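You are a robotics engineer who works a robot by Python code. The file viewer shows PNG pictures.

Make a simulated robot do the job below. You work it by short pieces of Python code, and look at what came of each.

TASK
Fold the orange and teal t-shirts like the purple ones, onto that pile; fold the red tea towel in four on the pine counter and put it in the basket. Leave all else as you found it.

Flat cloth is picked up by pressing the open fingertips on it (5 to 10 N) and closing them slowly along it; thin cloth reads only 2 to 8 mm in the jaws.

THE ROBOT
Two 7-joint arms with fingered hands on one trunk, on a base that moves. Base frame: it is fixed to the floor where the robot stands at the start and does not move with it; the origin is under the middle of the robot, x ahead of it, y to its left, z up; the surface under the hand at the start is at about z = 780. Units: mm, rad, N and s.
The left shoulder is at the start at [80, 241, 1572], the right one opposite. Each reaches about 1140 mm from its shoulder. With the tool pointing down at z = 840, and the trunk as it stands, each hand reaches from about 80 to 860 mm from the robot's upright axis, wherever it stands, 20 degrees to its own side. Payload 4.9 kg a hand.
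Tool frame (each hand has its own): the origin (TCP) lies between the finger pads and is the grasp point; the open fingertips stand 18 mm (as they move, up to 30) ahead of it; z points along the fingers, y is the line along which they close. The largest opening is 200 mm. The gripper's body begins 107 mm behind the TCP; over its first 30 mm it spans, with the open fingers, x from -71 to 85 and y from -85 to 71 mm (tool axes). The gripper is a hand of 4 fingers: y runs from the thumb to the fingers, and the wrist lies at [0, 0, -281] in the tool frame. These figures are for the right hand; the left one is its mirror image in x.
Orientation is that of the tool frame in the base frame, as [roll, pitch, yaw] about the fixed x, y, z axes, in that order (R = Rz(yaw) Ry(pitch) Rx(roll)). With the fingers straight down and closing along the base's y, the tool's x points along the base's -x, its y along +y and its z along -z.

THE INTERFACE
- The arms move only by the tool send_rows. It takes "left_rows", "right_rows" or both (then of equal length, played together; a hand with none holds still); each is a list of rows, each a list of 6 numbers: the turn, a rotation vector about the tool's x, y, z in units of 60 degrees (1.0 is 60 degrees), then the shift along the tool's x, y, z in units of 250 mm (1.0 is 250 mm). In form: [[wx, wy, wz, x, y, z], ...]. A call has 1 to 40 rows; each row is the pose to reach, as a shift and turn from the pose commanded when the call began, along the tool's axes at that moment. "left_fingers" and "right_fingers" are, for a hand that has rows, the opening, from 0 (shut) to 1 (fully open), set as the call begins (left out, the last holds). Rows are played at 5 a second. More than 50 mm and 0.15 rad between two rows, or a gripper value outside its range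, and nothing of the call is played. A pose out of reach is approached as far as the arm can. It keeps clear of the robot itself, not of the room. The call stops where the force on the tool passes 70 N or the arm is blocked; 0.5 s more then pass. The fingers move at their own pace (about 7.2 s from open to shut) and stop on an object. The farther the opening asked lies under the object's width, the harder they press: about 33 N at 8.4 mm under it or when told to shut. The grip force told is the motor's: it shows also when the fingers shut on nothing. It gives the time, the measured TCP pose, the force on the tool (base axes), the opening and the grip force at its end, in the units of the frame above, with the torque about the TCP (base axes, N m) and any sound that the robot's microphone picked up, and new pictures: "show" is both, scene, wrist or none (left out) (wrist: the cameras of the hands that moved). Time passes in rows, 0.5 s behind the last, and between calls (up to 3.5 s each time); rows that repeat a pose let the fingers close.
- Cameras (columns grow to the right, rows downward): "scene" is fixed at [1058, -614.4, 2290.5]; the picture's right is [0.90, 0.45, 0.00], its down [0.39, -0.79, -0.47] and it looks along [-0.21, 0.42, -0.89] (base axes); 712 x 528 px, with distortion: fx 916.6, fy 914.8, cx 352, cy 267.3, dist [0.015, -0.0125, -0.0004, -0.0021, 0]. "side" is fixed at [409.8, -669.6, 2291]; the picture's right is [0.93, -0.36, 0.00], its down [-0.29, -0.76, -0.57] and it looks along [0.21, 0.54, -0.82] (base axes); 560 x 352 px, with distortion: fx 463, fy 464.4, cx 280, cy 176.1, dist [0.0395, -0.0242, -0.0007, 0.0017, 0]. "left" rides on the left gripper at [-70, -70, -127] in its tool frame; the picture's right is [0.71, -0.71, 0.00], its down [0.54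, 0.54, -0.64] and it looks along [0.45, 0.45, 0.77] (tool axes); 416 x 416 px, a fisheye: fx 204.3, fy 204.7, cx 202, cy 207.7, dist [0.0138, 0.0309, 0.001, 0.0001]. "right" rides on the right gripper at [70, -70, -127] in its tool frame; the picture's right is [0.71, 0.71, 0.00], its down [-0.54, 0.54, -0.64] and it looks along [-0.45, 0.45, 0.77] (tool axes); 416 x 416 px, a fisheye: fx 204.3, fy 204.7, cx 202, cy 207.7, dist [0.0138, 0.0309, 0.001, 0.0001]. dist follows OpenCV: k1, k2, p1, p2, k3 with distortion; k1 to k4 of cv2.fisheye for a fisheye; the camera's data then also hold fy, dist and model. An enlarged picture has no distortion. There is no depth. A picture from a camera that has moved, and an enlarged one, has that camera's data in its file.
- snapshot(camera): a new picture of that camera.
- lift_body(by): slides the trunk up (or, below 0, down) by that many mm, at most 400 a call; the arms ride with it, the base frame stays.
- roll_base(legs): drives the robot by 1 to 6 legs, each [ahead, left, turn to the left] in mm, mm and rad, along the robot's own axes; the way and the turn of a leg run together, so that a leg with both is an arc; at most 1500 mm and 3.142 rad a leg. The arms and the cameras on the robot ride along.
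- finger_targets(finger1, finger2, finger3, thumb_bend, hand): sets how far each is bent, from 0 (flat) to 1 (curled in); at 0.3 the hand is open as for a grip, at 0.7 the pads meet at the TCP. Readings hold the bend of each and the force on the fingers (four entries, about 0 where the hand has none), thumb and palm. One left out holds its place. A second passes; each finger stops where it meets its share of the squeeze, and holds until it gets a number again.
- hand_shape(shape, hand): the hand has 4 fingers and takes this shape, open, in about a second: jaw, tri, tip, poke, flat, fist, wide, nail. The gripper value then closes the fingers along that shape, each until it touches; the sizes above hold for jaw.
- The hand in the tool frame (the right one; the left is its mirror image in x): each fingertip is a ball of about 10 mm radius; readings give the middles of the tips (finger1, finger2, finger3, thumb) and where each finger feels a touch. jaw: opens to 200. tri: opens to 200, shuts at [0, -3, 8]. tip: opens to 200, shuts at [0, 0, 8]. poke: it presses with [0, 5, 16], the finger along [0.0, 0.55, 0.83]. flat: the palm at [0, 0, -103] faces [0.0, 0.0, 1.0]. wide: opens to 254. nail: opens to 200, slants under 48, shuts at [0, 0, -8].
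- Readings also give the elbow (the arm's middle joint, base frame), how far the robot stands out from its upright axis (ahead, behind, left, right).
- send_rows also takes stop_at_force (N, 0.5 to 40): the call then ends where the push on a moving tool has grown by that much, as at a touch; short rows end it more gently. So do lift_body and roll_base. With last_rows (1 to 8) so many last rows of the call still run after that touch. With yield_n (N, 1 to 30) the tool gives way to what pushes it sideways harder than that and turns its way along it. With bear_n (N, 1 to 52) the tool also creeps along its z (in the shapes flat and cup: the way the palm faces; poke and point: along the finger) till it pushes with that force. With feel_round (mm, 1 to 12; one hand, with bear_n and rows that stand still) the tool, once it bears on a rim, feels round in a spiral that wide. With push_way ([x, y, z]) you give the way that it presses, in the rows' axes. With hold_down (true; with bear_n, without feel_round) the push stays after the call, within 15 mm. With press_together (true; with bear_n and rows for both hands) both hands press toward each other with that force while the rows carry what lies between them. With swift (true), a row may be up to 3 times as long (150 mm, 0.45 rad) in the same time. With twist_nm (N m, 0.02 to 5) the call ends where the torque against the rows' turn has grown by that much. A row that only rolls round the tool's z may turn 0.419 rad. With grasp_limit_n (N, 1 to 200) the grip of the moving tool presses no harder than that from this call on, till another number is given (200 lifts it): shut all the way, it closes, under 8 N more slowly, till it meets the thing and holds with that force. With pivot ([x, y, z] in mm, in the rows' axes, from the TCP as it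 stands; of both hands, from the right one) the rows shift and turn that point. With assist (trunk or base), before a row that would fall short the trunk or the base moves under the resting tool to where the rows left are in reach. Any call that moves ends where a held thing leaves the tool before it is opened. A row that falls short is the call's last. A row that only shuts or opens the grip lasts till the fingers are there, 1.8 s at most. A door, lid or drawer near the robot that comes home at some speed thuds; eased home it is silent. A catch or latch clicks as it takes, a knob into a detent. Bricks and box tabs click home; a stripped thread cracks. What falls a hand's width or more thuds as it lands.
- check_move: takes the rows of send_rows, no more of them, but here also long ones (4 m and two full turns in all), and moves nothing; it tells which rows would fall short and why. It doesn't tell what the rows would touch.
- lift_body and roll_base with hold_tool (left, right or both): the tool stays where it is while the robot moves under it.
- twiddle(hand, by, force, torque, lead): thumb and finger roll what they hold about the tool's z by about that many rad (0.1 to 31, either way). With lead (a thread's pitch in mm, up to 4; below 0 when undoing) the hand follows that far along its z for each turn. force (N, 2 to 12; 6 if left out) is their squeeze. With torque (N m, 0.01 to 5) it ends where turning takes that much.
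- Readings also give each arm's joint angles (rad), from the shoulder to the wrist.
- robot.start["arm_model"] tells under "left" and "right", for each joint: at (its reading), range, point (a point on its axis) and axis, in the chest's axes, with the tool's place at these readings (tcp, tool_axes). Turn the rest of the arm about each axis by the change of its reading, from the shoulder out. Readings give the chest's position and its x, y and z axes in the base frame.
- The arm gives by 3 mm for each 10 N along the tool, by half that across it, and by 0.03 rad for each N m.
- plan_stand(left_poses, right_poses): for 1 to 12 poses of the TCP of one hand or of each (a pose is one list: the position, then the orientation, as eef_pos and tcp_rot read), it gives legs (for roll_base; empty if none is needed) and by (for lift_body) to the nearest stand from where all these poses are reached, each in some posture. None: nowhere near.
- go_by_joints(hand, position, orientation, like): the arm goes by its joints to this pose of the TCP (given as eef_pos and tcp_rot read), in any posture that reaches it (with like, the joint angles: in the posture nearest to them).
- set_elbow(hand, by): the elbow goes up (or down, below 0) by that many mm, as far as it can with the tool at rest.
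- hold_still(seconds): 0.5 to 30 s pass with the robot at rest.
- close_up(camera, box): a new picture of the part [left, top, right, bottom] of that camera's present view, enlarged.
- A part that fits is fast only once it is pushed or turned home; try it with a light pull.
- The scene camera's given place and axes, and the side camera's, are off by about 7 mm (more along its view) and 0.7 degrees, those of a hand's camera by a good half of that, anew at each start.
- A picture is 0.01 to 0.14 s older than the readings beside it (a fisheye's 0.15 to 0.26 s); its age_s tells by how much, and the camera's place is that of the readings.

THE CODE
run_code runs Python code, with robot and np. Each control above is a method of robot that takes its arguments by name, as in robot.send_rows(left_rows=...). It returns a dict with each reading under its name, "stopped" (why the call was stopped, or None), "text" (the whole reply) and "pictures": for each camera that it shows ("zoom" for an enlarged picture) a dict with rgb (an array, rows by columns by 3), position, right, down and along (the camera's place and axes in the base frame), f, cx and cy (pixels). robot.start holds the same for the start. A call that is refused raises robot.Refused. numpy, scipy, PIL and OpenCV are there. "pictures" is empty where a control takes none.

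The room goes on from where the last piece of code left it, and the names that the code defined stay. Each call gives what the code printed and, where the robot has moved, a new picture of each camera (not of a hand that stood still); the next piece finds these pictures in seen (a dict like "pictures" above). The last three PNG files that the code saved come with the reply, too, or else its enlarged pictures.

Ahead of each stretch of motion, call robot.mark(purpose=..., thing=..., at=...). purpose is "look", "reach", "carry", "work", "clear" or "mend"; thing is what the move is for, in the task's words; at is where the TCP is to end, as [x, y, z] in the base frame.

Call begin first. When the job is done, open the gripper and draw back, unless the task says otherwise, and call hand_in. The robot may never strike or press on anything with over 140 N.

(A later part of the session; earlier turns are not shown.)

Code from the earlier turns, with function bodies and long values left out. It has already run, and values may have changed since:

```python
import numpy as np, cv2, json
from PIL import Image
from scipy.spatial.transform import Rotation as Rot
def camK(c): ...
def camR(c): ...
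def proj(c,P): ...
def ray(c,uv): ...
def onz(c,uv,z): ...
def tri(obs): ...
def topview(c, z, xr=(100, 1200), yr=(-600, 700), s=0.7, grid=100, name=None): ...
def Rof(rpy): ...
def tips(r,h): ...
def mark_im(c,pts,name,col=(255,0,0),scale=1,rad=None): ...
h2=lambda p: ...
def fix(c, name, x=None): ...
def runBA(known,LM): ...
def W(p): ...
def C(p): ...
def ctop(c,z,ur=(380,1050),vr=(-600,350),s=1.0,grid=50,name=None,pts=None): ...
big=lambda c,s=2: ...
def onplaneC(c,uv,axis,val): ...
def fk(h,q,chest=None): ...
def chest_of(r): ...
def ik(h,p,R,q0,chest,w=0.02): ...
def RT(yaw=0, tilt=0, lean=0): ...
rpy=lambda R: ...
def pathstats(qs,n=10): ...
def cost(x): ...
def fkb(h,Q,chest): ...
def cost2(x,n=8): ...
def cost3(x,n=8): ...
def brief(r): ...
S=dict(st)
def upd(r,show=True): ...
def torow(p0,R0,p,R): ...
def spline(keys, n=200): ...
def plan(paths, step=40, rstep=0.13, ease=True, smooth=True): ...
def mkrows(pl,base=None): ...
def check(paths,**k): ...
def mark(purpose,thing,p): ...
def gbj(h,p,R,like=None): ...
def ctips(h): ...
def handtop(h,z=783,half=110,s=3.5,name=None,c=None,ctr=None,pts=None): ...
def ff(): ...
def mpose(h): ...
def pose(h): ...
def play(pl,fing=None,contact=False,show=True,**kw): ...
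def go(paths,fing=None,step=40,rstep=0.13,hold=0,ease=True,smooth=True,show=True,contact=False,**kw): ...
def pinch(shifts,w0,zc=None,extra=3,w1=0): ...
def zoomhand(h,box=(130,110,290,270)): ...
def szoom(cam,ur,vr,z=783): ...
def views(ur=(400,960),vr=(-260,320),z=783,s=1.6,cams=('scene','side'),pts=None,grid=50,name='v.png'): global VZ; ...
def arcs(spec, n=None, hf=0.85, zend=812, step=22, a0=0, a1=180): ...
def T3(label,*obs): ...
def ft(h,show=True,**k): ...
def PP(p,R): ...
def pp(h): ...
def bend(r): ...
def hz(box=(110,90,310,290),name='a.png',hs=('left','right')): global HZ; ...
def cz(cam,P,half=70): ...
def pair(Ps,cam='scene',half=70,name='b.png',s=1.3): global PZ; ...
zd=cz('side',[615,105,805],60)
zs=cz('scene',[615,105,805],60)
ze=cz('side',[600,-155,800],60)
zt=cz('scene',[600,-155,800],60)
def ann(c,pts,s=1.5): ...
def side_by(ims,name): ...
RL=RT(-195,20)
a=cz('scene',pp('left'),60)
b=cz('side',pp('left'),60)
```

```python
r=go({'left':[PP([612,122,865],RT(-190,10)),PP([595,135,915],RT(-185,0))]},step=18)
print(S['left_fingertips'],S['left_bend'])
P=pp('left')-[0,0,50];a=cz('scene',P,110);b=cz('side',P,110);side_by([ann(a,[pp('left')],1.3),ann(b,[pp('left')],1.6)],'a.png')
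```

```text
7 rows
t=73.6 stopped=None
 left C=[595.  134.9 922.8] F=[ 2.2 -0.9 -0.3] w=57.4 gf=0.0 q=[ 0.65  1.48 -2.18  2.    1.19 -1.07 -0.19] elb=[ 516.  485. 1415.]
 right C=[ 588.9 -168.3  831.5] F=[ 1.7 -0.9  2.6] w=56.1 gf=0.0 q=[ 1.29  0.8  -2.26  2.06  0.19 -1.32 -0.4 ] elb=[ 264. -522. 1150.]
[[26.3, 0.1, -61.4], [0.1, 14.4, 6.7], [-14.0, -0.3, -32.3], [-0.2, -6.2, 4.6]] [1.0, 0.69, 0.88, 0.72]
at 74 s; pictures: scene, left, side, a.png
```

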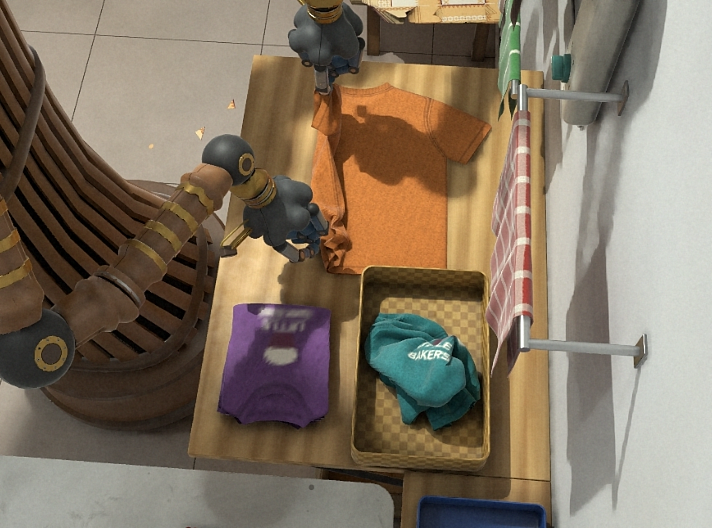

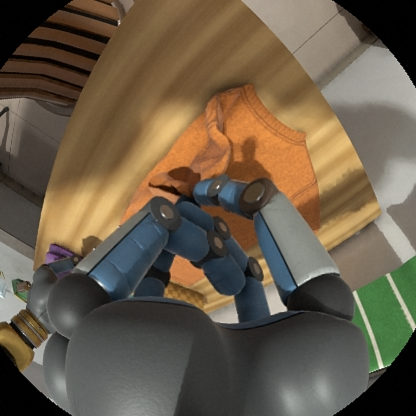

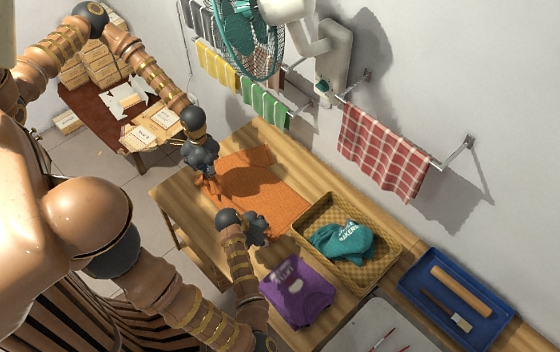

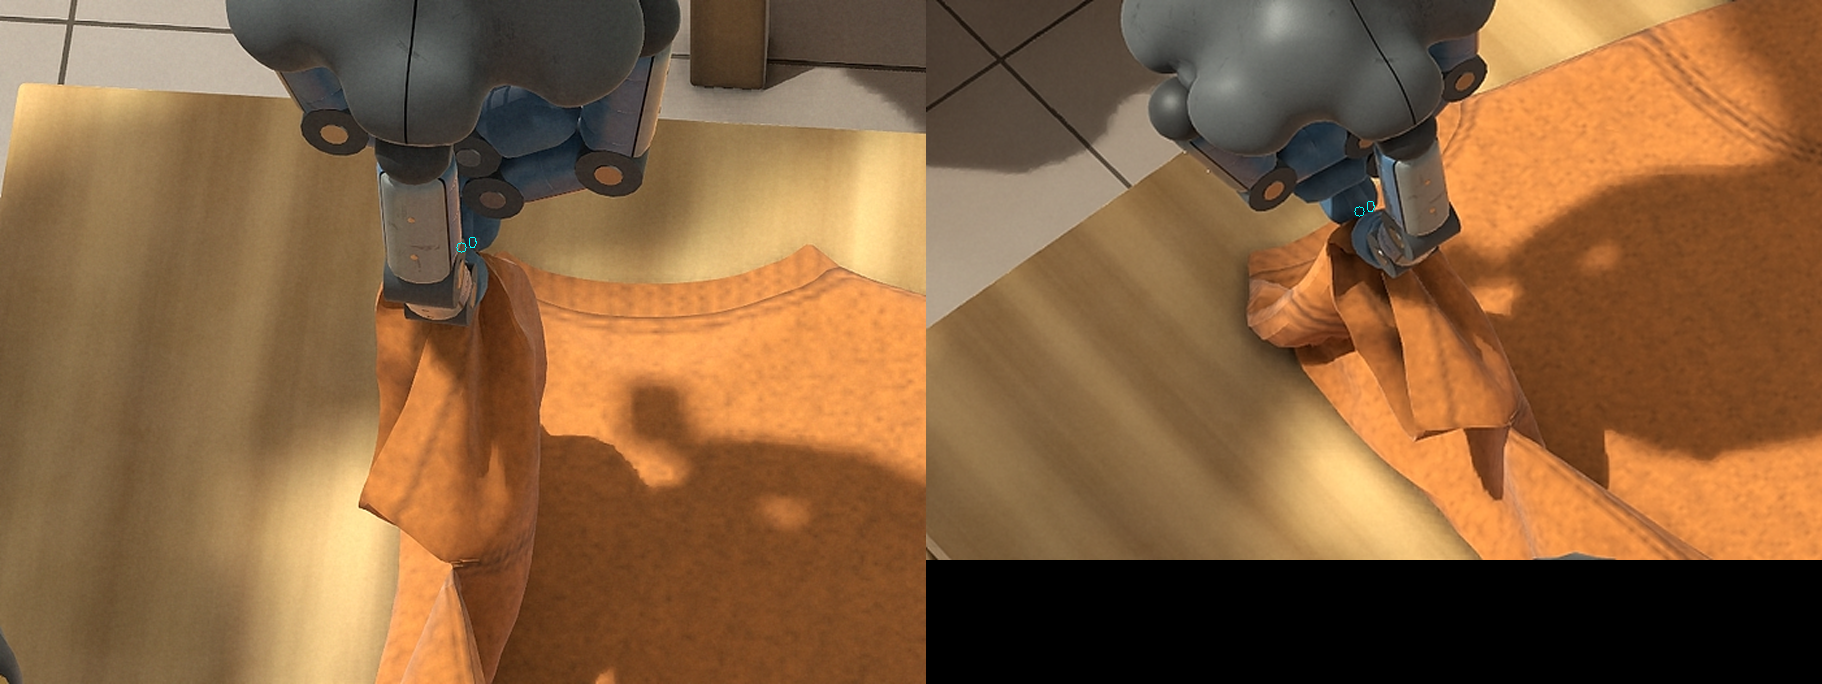

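```python
zt=cz('scene',[615,-155,800],60);ze=cz('side',[615,-155,800],60)
pts=[[604,-155,795],[620,-158,802]]
side_by([ann(zt,pts,1.5),ann(ze,pts,1.9)],'b.png')
```

```text
at 74 s; pictures: none, as the robot has not moved
```

View /workdir/runs/start0/b.png

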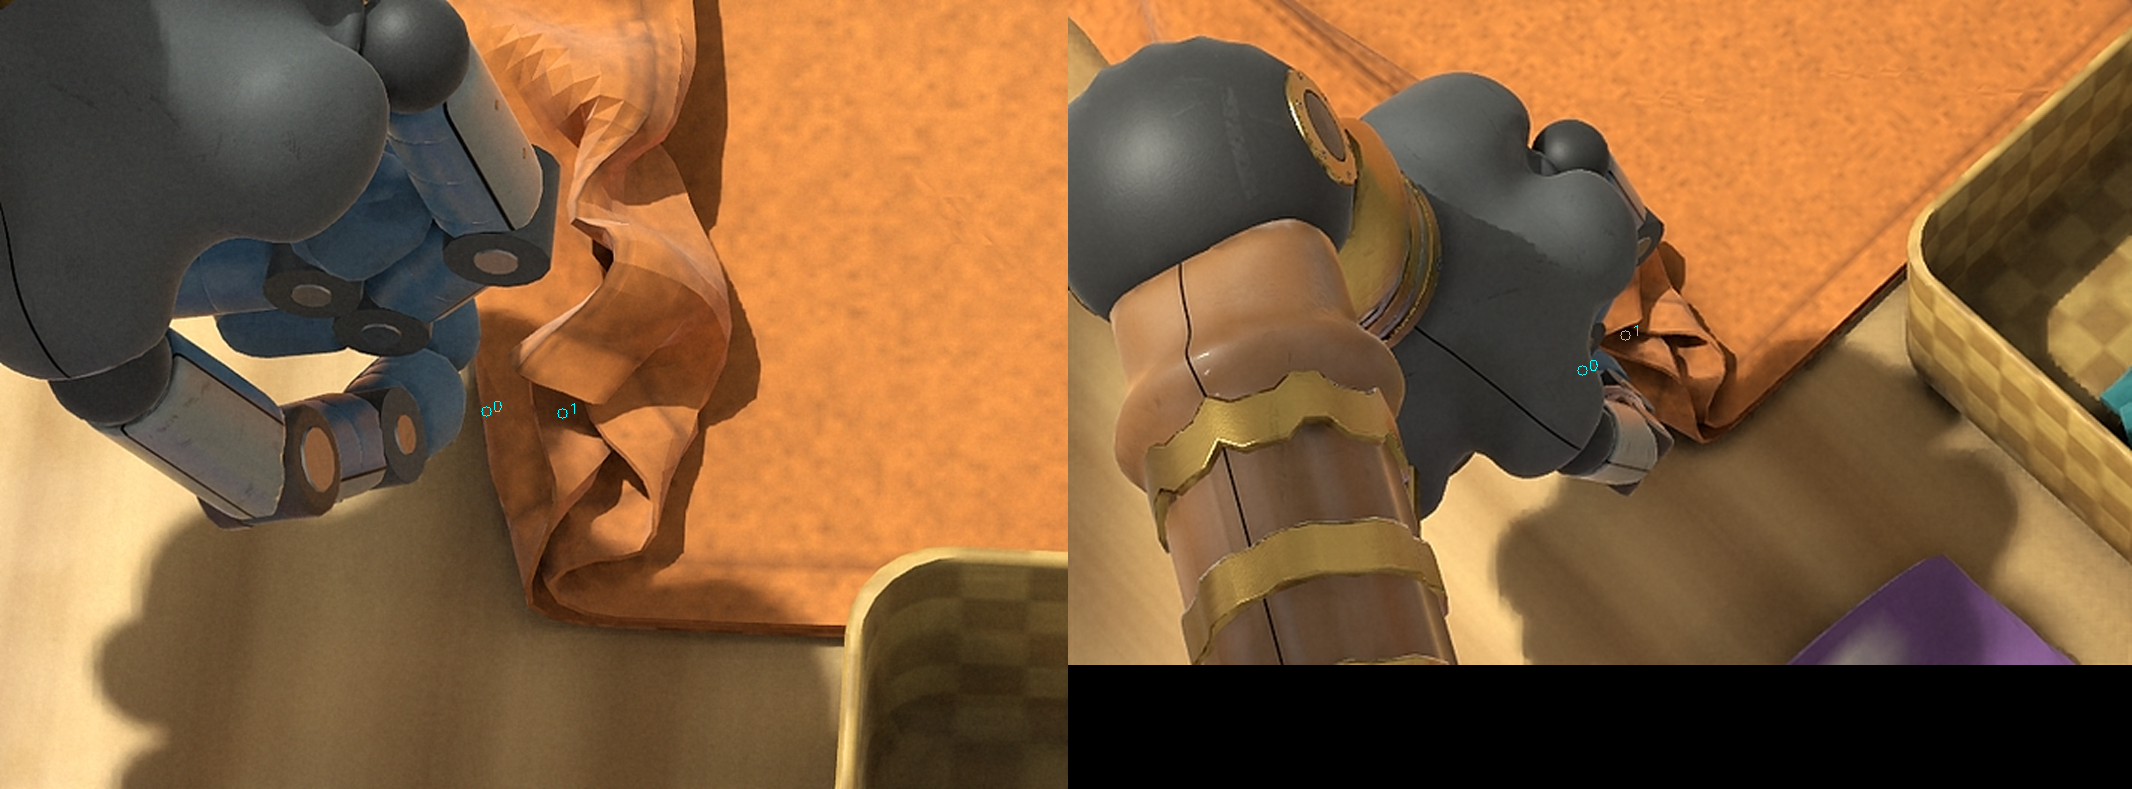

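```python
print(C(onz(zt,(515/1.5,360/1.5),803)),C(onz(zt,(610/1.5,405/1.5),803)),C(onz(zt,(610/1.5,275/1.5),815)))
mark('mend','orange t-shirt: hem corner',[623,-146,810])
ft('right',finger2=bend(22),thumb_bend=bend(22))
RR=RT(10,25)
r=go({'right':[PP([600,-148,818],RR),PP([624,-146,803],RR)]},step=12,show=False)
a=cz('scene',pp('right'),60)
ft('right',finger2=0.76,thumb_bend=0.76)
b=cz('scene',pp('right'),60);side_by([ann(a,[pp('right')],1.3),ann(b,[pp('right')],1.3)],'a.png')
```

```text
[ 609.35904733 -147.07536324  803.        ] [ 629.60937851 -156.10634204  803.        ] [ 627.89155045 -132.56324802  815.        ]
t 75.5 right [[-25.5, 0.4, -61.4], [0.0, 21.5, 8.1], [16.2, 0.3, -31.2], [0.6, -18.6, 5.7]] [1.0, 0.65, 0.88, 0.66] [0.0, 0.0, 0.0, 0.0, 0.0, 0.0] gf 0.1 w 57.7 F [ 1.5 -1.1  2.5] z 831.5
t 78.1 right [[-25.5, 0.4, -61.4], [-0.7, 15.2, 7.8], [16.2, 0.3, -31.2], [-0.8, -1.2, 0.1]] [1.0, 0.68, 0.88, 0.74] [0.0, 0.0, 0.1, 0.1, 0.0, 0.0] gf 0.1 w 51.1 F [0.1 1.4 1.5] z 810.2
at 78 s; pictures: scene, right, side, a.png
```

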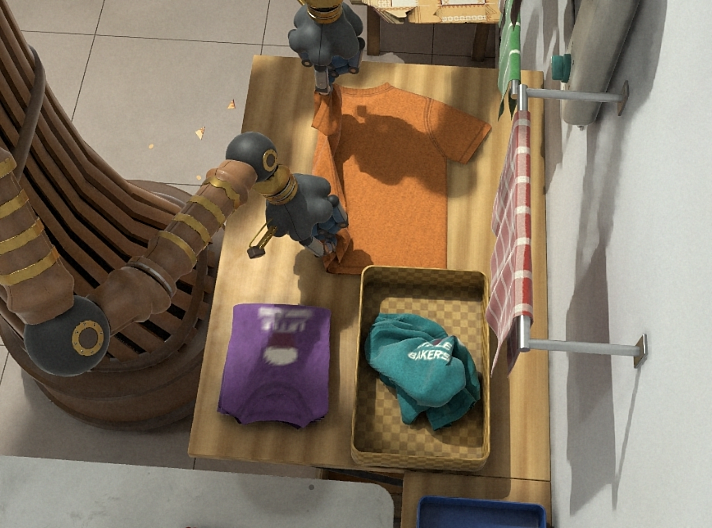

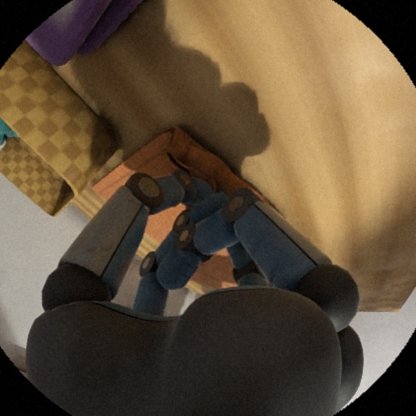

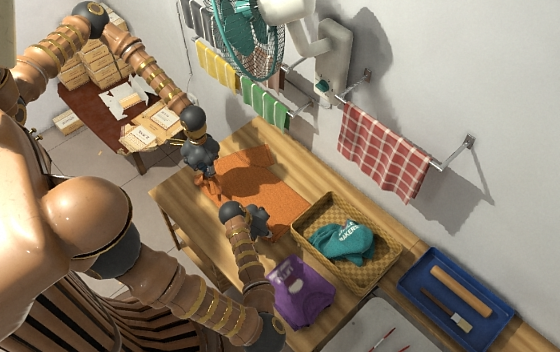

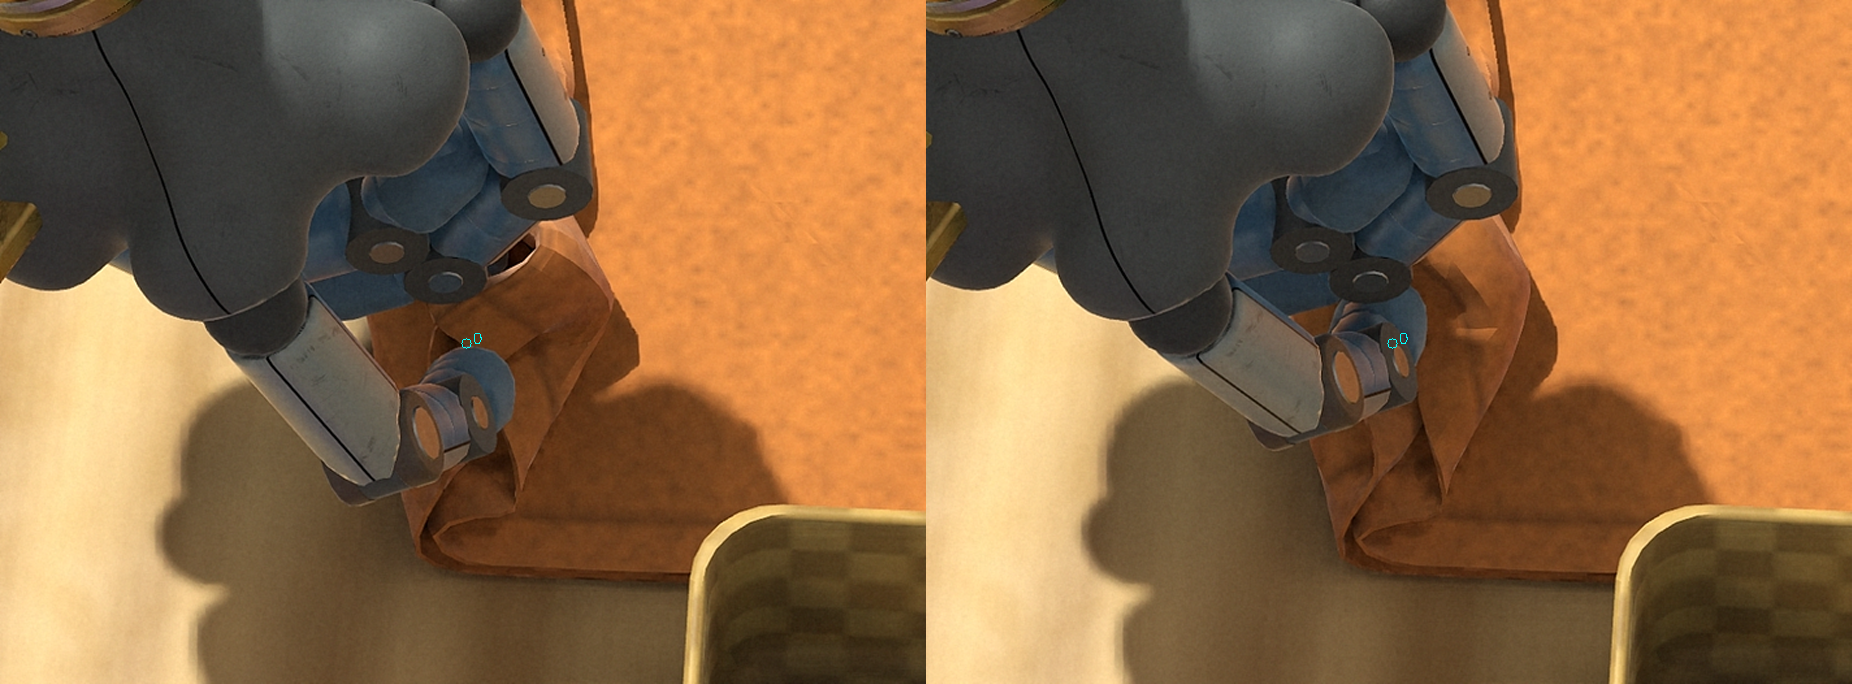

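```python
r=go({'right':[PP([612,-160,830],RT(5,15)),PP([580,-186,858],RT(0,0))]},step=15)
P=pp('right')-[0,0,30];a=cz('scene',P,110);b=cz('side',P,110);side_by([ann(a,[pp('right')],1.3),ann(b,[pp('right')],1.6)],'a.png');hz((40,30,340,330),'b.png')
```

```text
6 rows
t=79.9 stopped=None
 left C=[595.4 134.7 922.9] F=[ 2.  -1.6 -0.3] w=57.4 gf=0.1 q=[ 0.65  1.48 -2.18  2.    1.19 -1.07 -0.19] elb=[ 516.  485. 1416.]
 right C=[ 580.2 -186.4  866.7] F=[-1.2 -1.2 -0.3] w=51.5 gf=0.0 q=[ 1.13  0.83 -1.93  1.97  0.76 -1.6  -0.59] elb=[ 322. -513. 1168.]
at 80 s; pictures: scene, right, side, a.png, b.png
```

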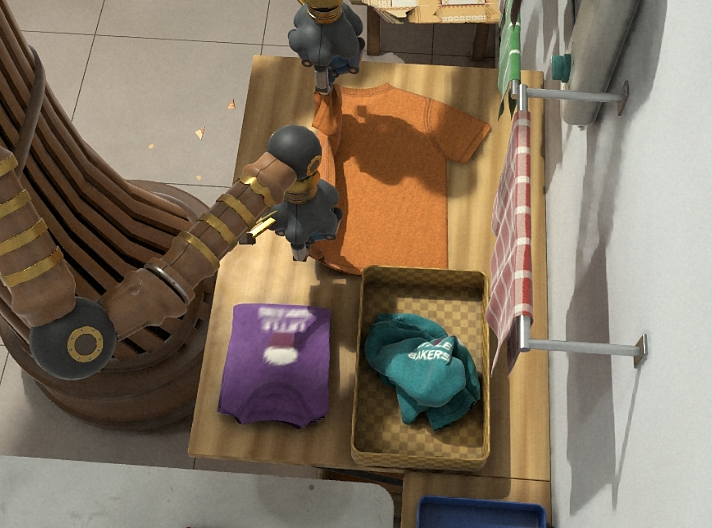

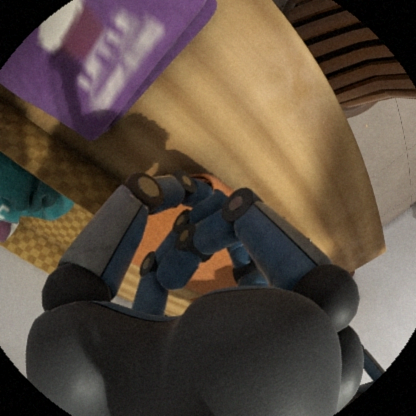

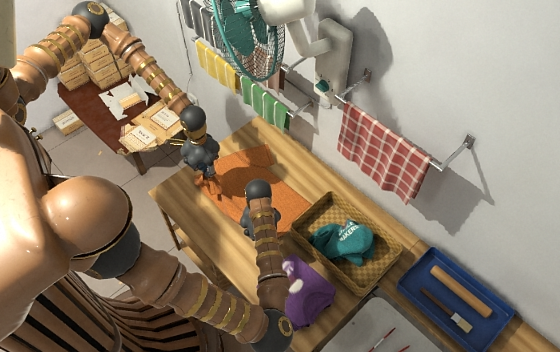

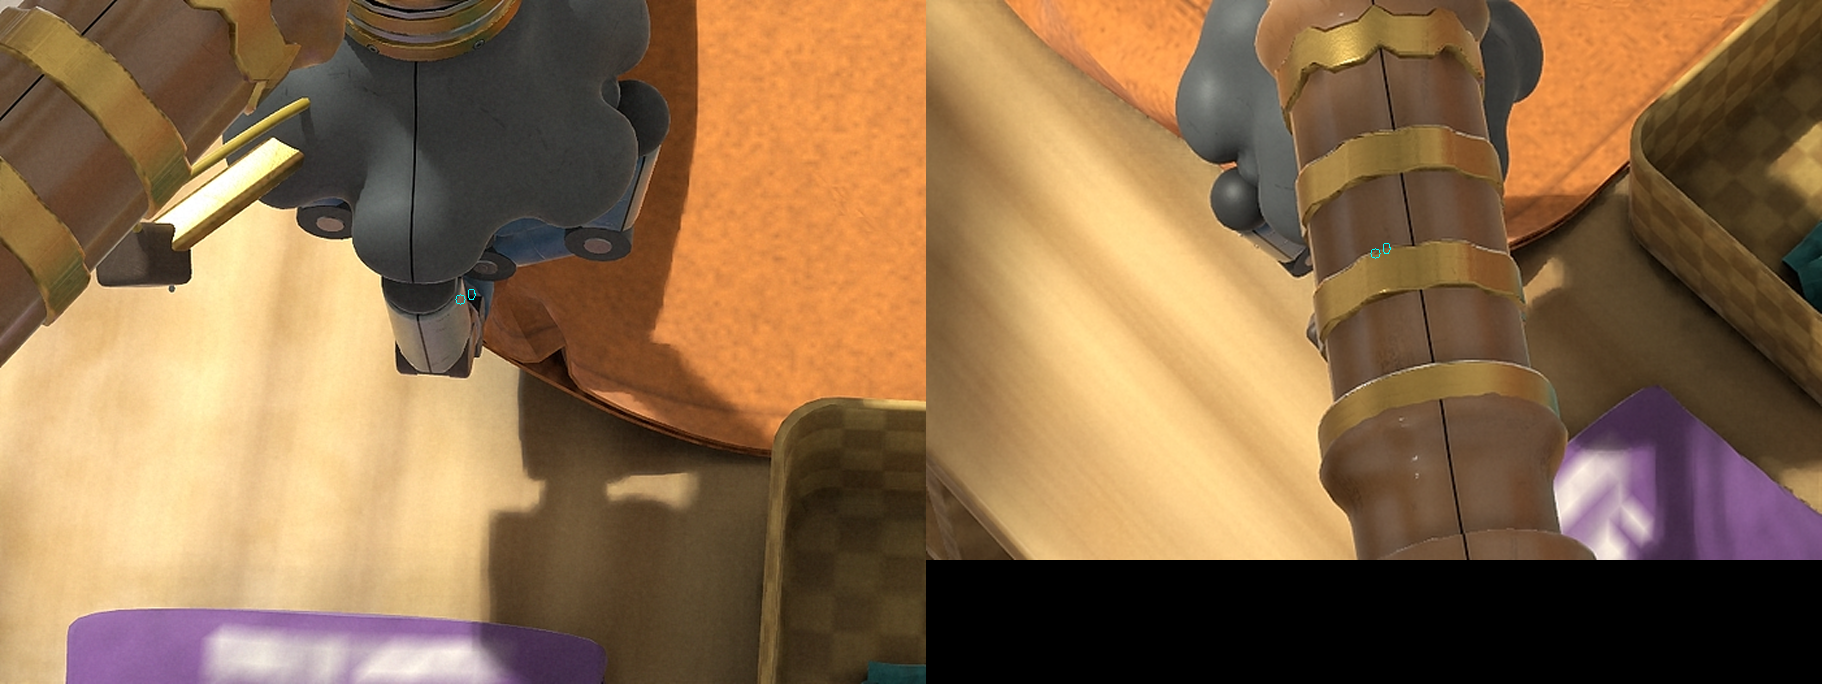

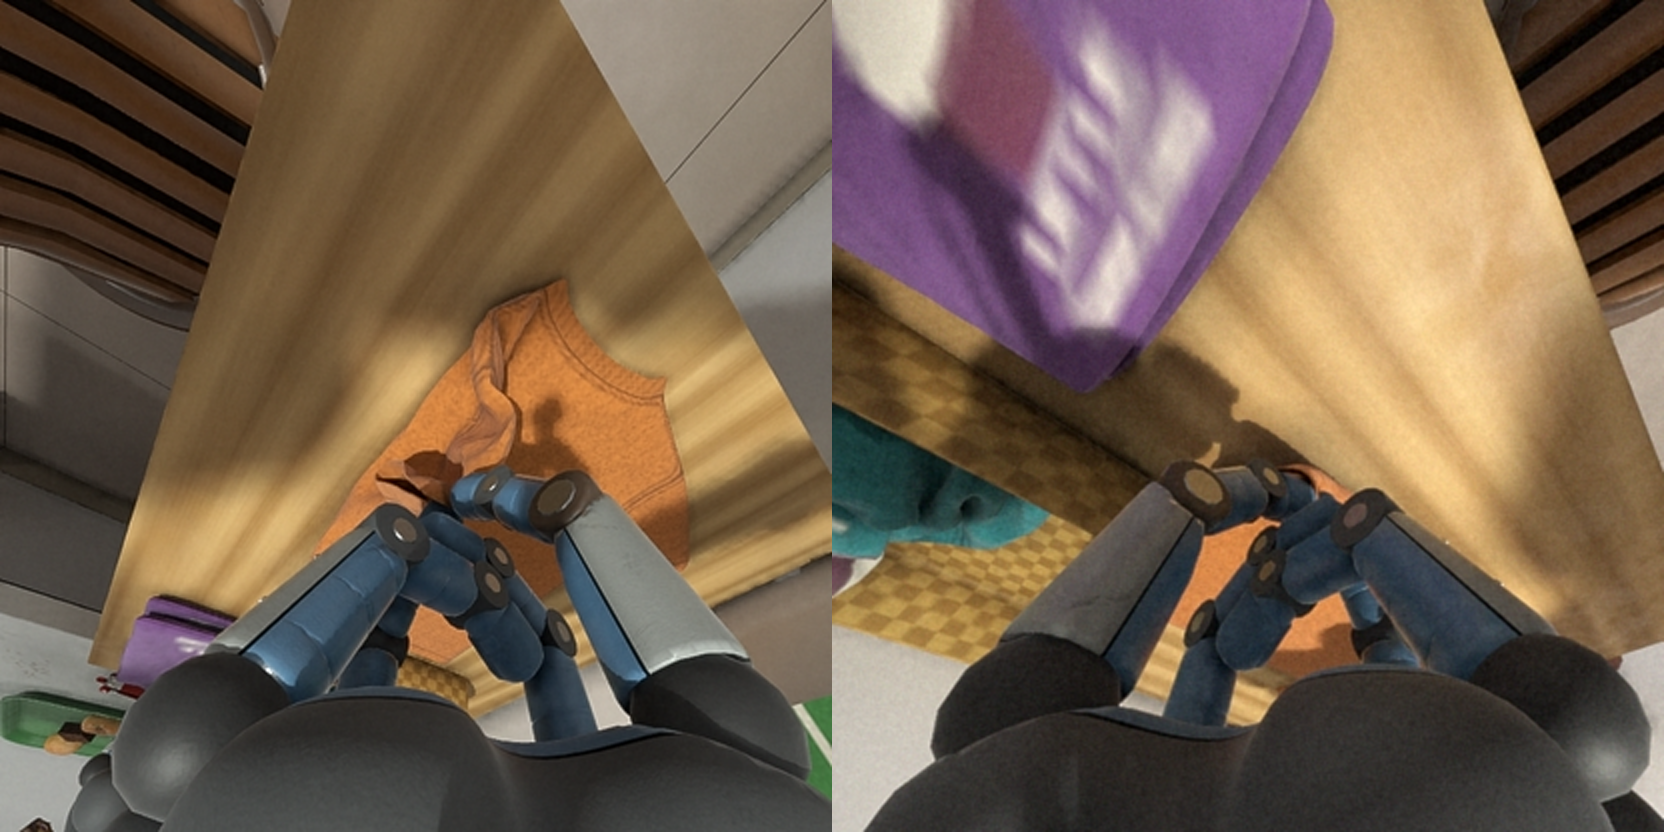

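```python
mark('work','orange t-shirt: lay the near flap in',[626,-186,808])
paths={'left':[PP([650,137,885],RT(-155,-10)),PP([703,135,802],RT(-125,-18))],'right':[PP([600,-187,838],RT(18,-5,-8)),PP([626,-186,801],RT(35,-10,-15))]}
check(paths)
r=go(paths,step=18)
views(s=1.5);hz((40,30,340,330),'b.png')
```

```text
9 rows: every row is in reach
left fingertips at the last pose, as now bent (base frame): [[624.0, 427.0, 864.0], [612.0, 389.0, 799.0], [607.0, 384.0, 842.0], [594.0, 394.0, 806.0]]
right fingertips at the last pose, as now bent (base frame): [[666.0, 109.0, 859.0], [637.0, 75.0, 799.0], [643.0, 66.0, 842.0], [650.0, 69.0, 808.0]]
10 rows
t=83.0 stopped=None
 left C=[705.3 134.7 809.5] F=[ 0.8 -2.8  0.8] w=57.4 gf=0.1 q=[ 0.42  1.21 -2.05  1.16  1.64 -1.22  0.16] elb=[ 536.  376. 1306.]
 right C=[ 627.2 -183.5  808.5] F=[ 0.7 -0.8  1.7] w=51.1 gf=0.1 q=[ 0.69  0.94 -1.88  1.55  0.94 -1.62 -1.15] elb=[ 447. -435. 1208.]
at 83 s; pictures: scene, right, left, side, v.png, b.png
```

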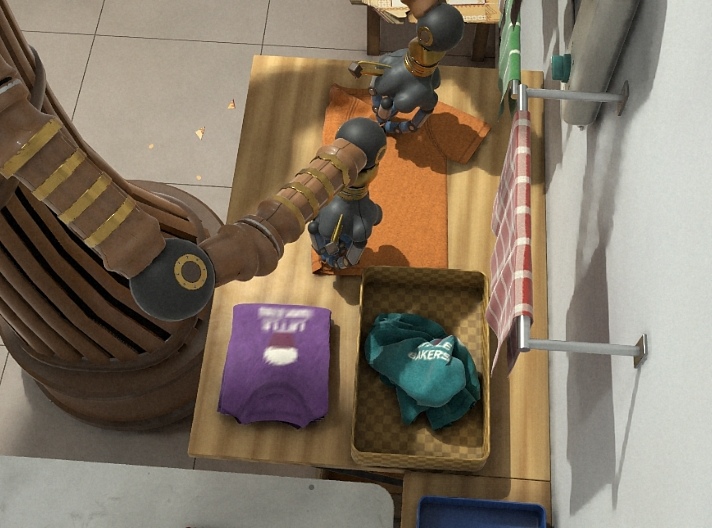

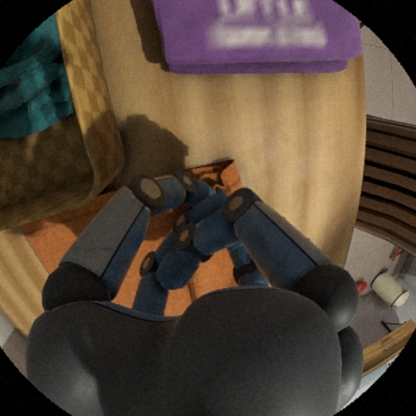

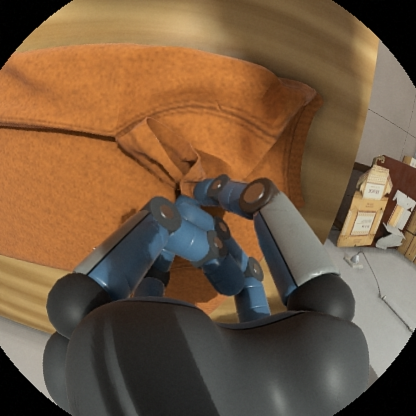

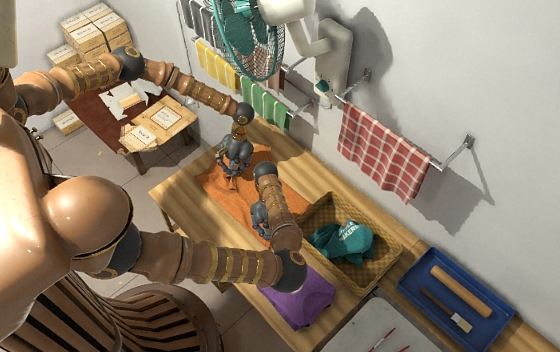

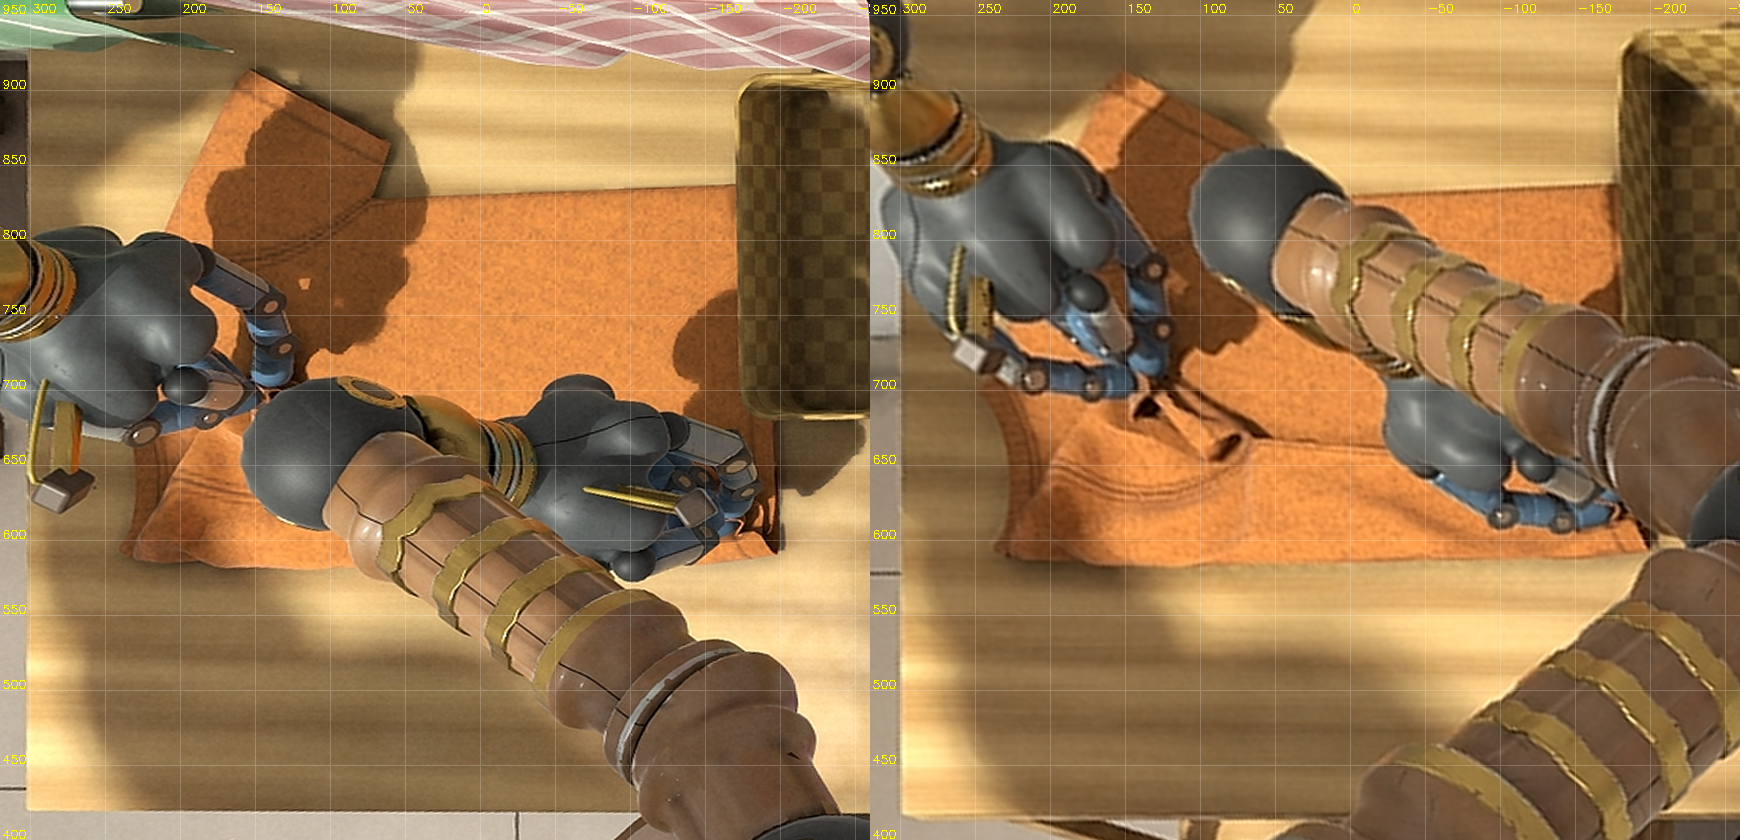

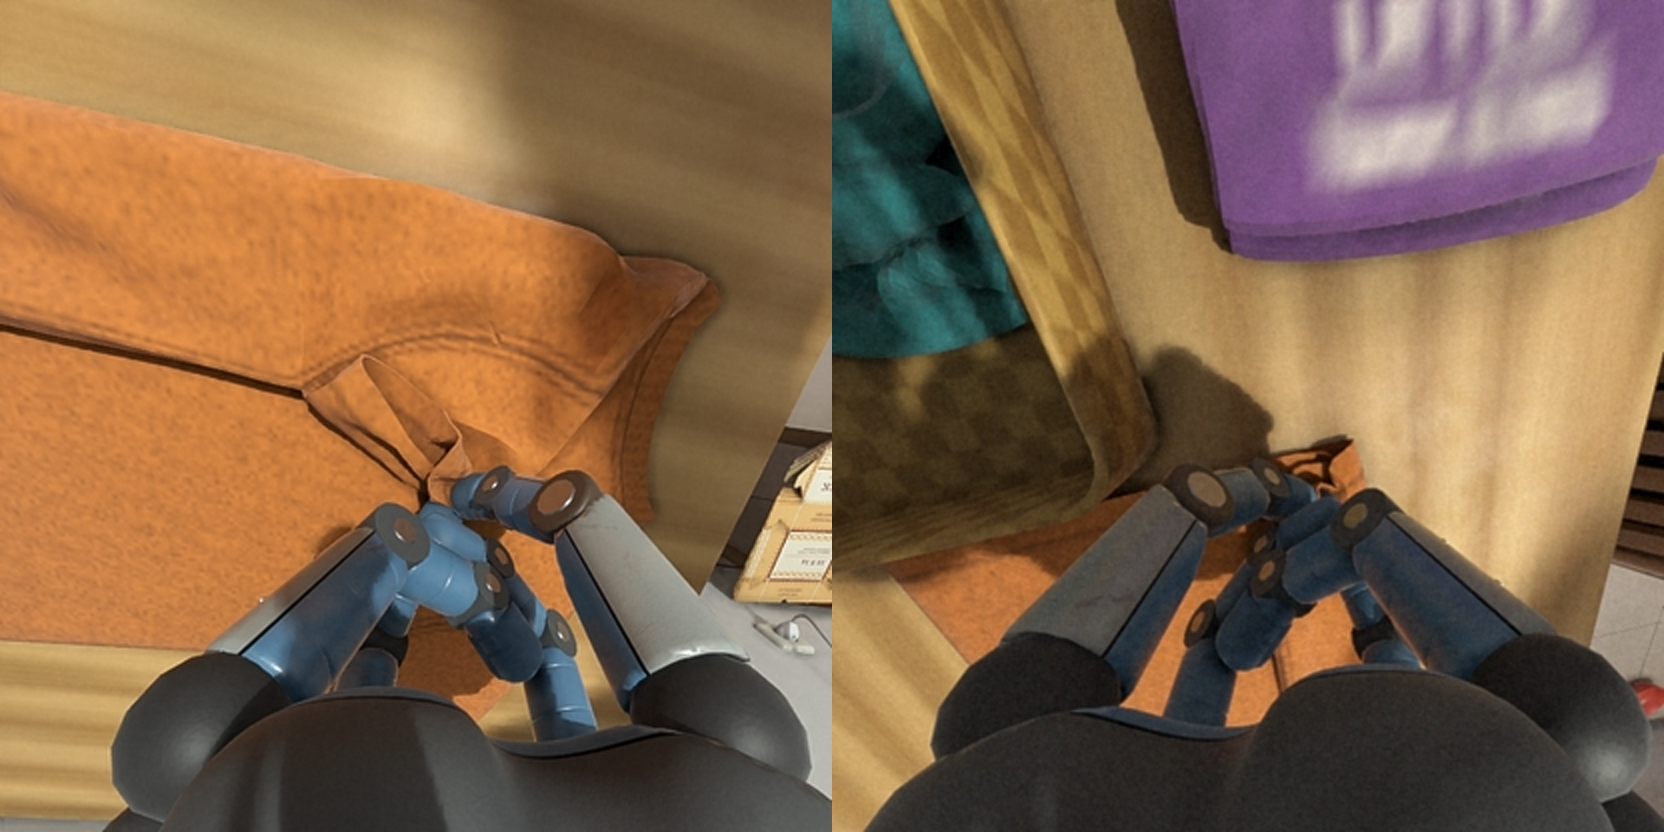

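```python
mark('mend','orange t-shirt: centre the near crease',[620,-186,808])
paths={'left':[PP([620,138,885],RT(-150,-8)),PP([515,140,905],RT(-170,5)),PP([595,140,885],RT(-150,-8)),PP([668,138,802],RT(-125,-18))],
'right':[PP([598,-186,830],RT(20,-5,-8)),PP([570,-186,842],RT(10,0,-5)),PP([594,-187,832],RT(20,-5,-8)),PP([620,-186,801],RT(35,-10,-15))]}
r=go(paths,step=24)
views(s=1.5);hz((40,30,340,330),'b.png')
```

```text
22 rows
t=87.9 stopped=None
 left C=[670.6 137.9 809.8] F=[-1.7 -1.7  1.1] w=57.4 gf=0.0 q=[ 0.48  1.22 -2.08  1.29  1.6  -1.2   0.23] elb=[ 528.  401. 1308.]
 right C=[ 621.6 -184.3  808.7] F=[-0.6  0.2  2.8] w=50.8 gf=0.1 q=[ 0.7   0.94 -1.88  1.57  0.92 -1.63 -1.14] elb=[ 445. -437. 1206.]
at 88 s; pictures: scene, right, left, side, v.png, b.png
```

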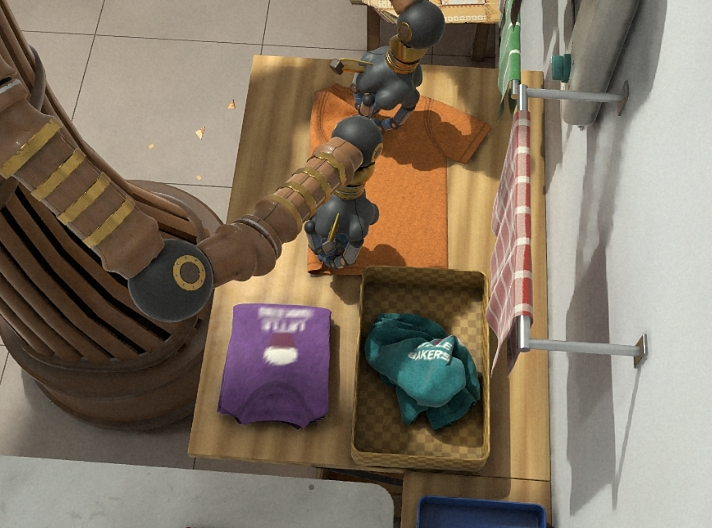

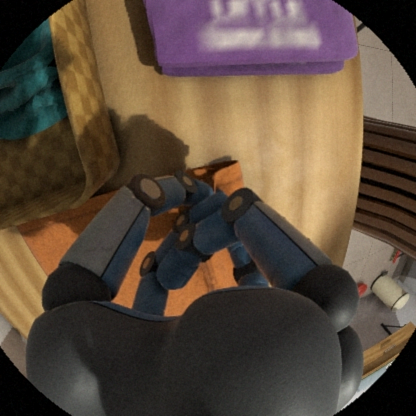

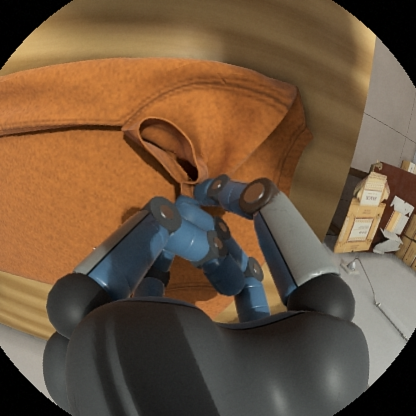

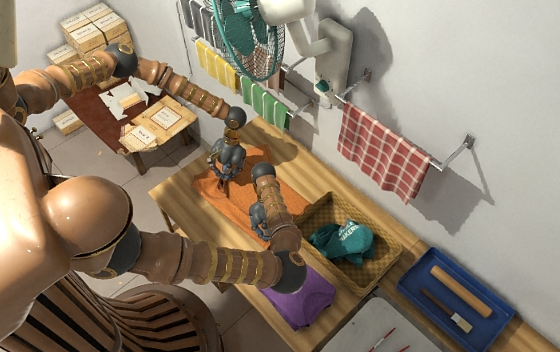

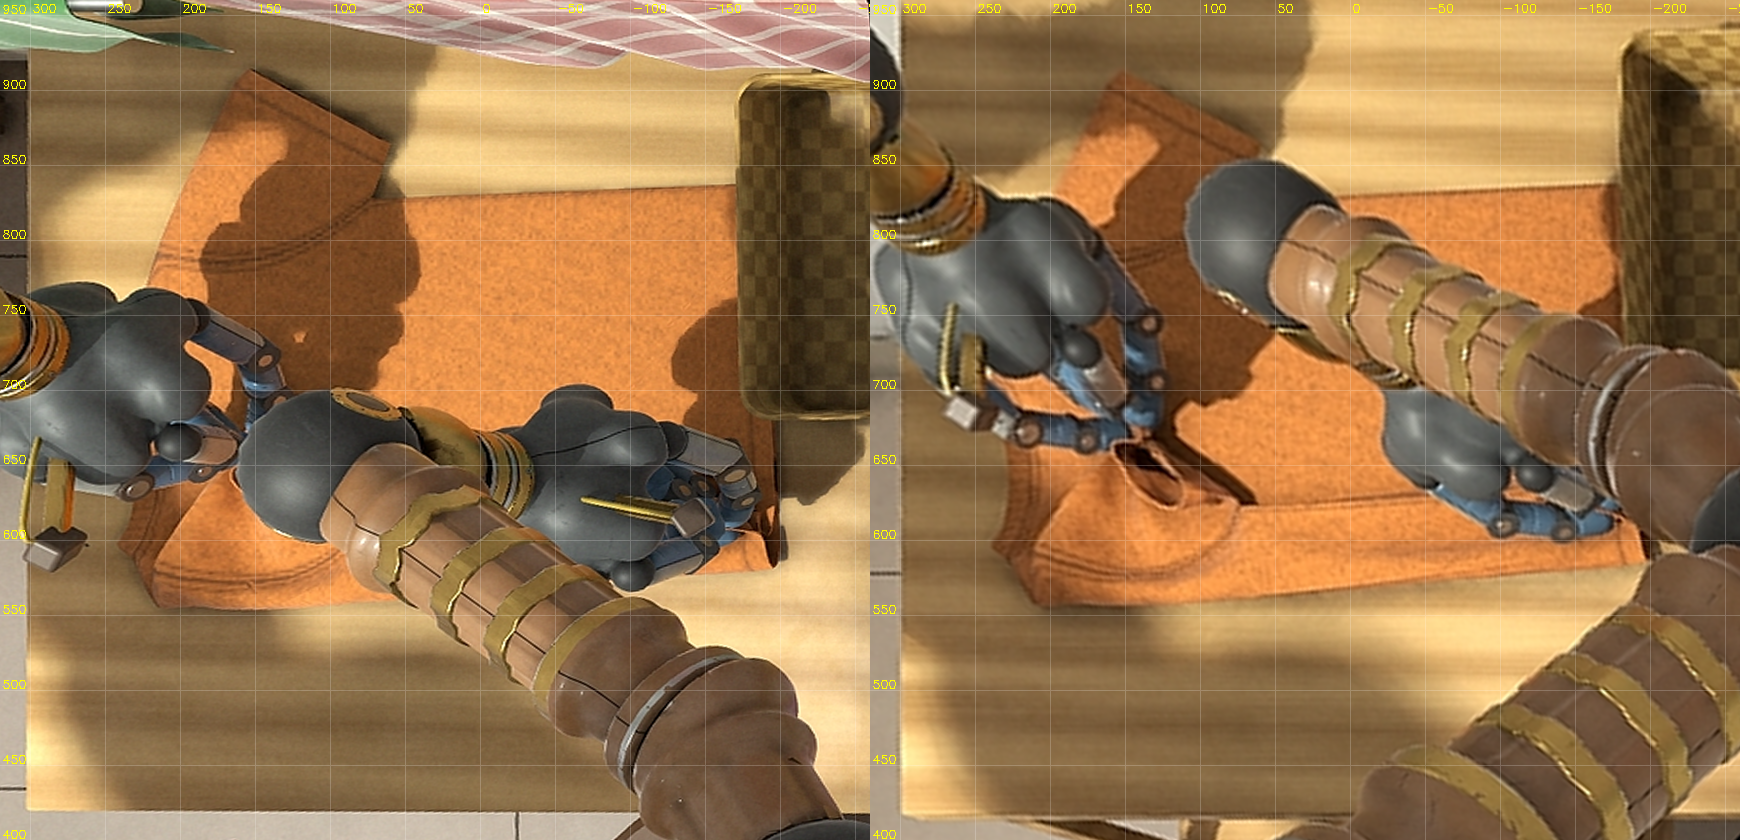

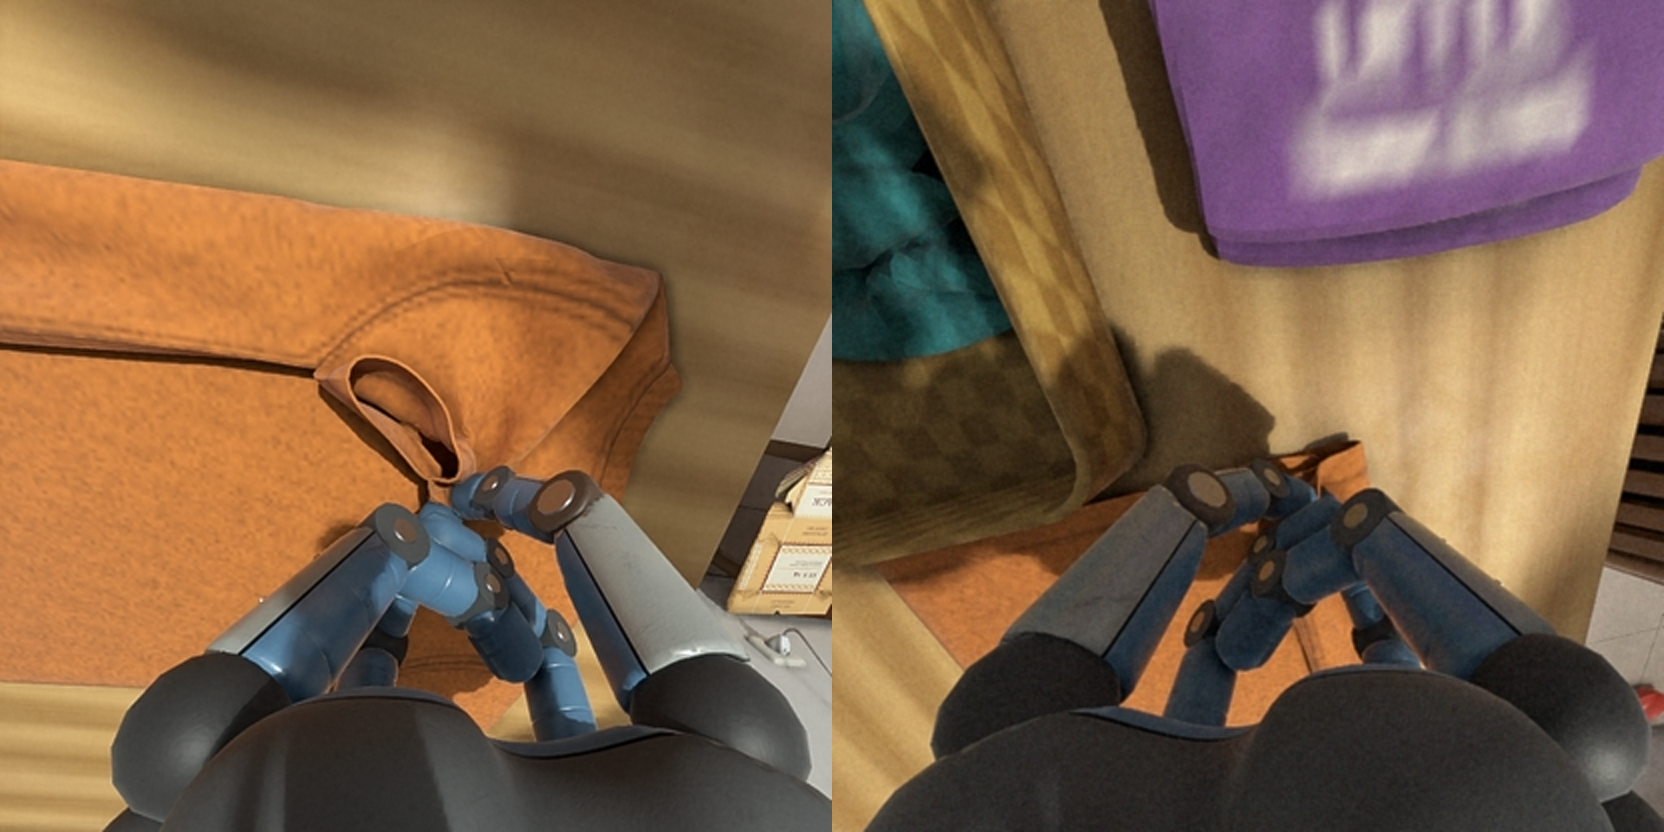

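```python
def RD(yaw,ang=0,d=(1,0)):
    # hand with given yaw, wrist leaning by ang degrees toward the horizontal direction d
    d=np.array([d[0],d[1],0.]);d/=np.linalg.norm(d); ax=np.cross([0,0,1.],d)
    return Rot.from_rotvec(ax*np.radians(ang)).as_matrix()@RT(yaw)
mark('clear','orange t-shirt',[700,110,850])
ft('left',False,finger2=bend(44),thumb_bend=0.69);ft('right',False,finger2=0.69,thumb_bend=bend(26))
RLs=RD(-125,28,(-0.574,-0.819));RRs=RD(90,0)
nrm=np.array([0.819,-0.574,0])
PL=np.array([891,110,0])-nrm*(44+3);print(PL)
paths={'left':[PP([695,122,802],RT(-125,-10)),PP([760,125,850],RD(-125,12,(-0.574,-0.819))),PP([PL[0],PL[1],812],RLs)],
'right':[PP([634,-178,804],RT(35,-8,-15)),PP([690,-150,865],RT(65,0,-5)),PP([791,-157,815],RRs)]}
check(paths)
```

```text
[852.507 136.978   0.   ]
10 rows: every row is in reach
left fingertips at the last pose, as now bent (base frame): [[734.0, 443.0, 886.0], [777.0, 442.0, 812.0], [729.0, 421.0, 840.0], [727.0, 453.0, 813.0]]
right fingertips at the last pose, as now bent (base frame): [[781.0, 181.0, 884.0], [780.0, 152.0, 815.0], [797.0, 142.0, 854.0], [808.0, 164.0, 824.0]]
at 91 s; pictures: scene, side
```

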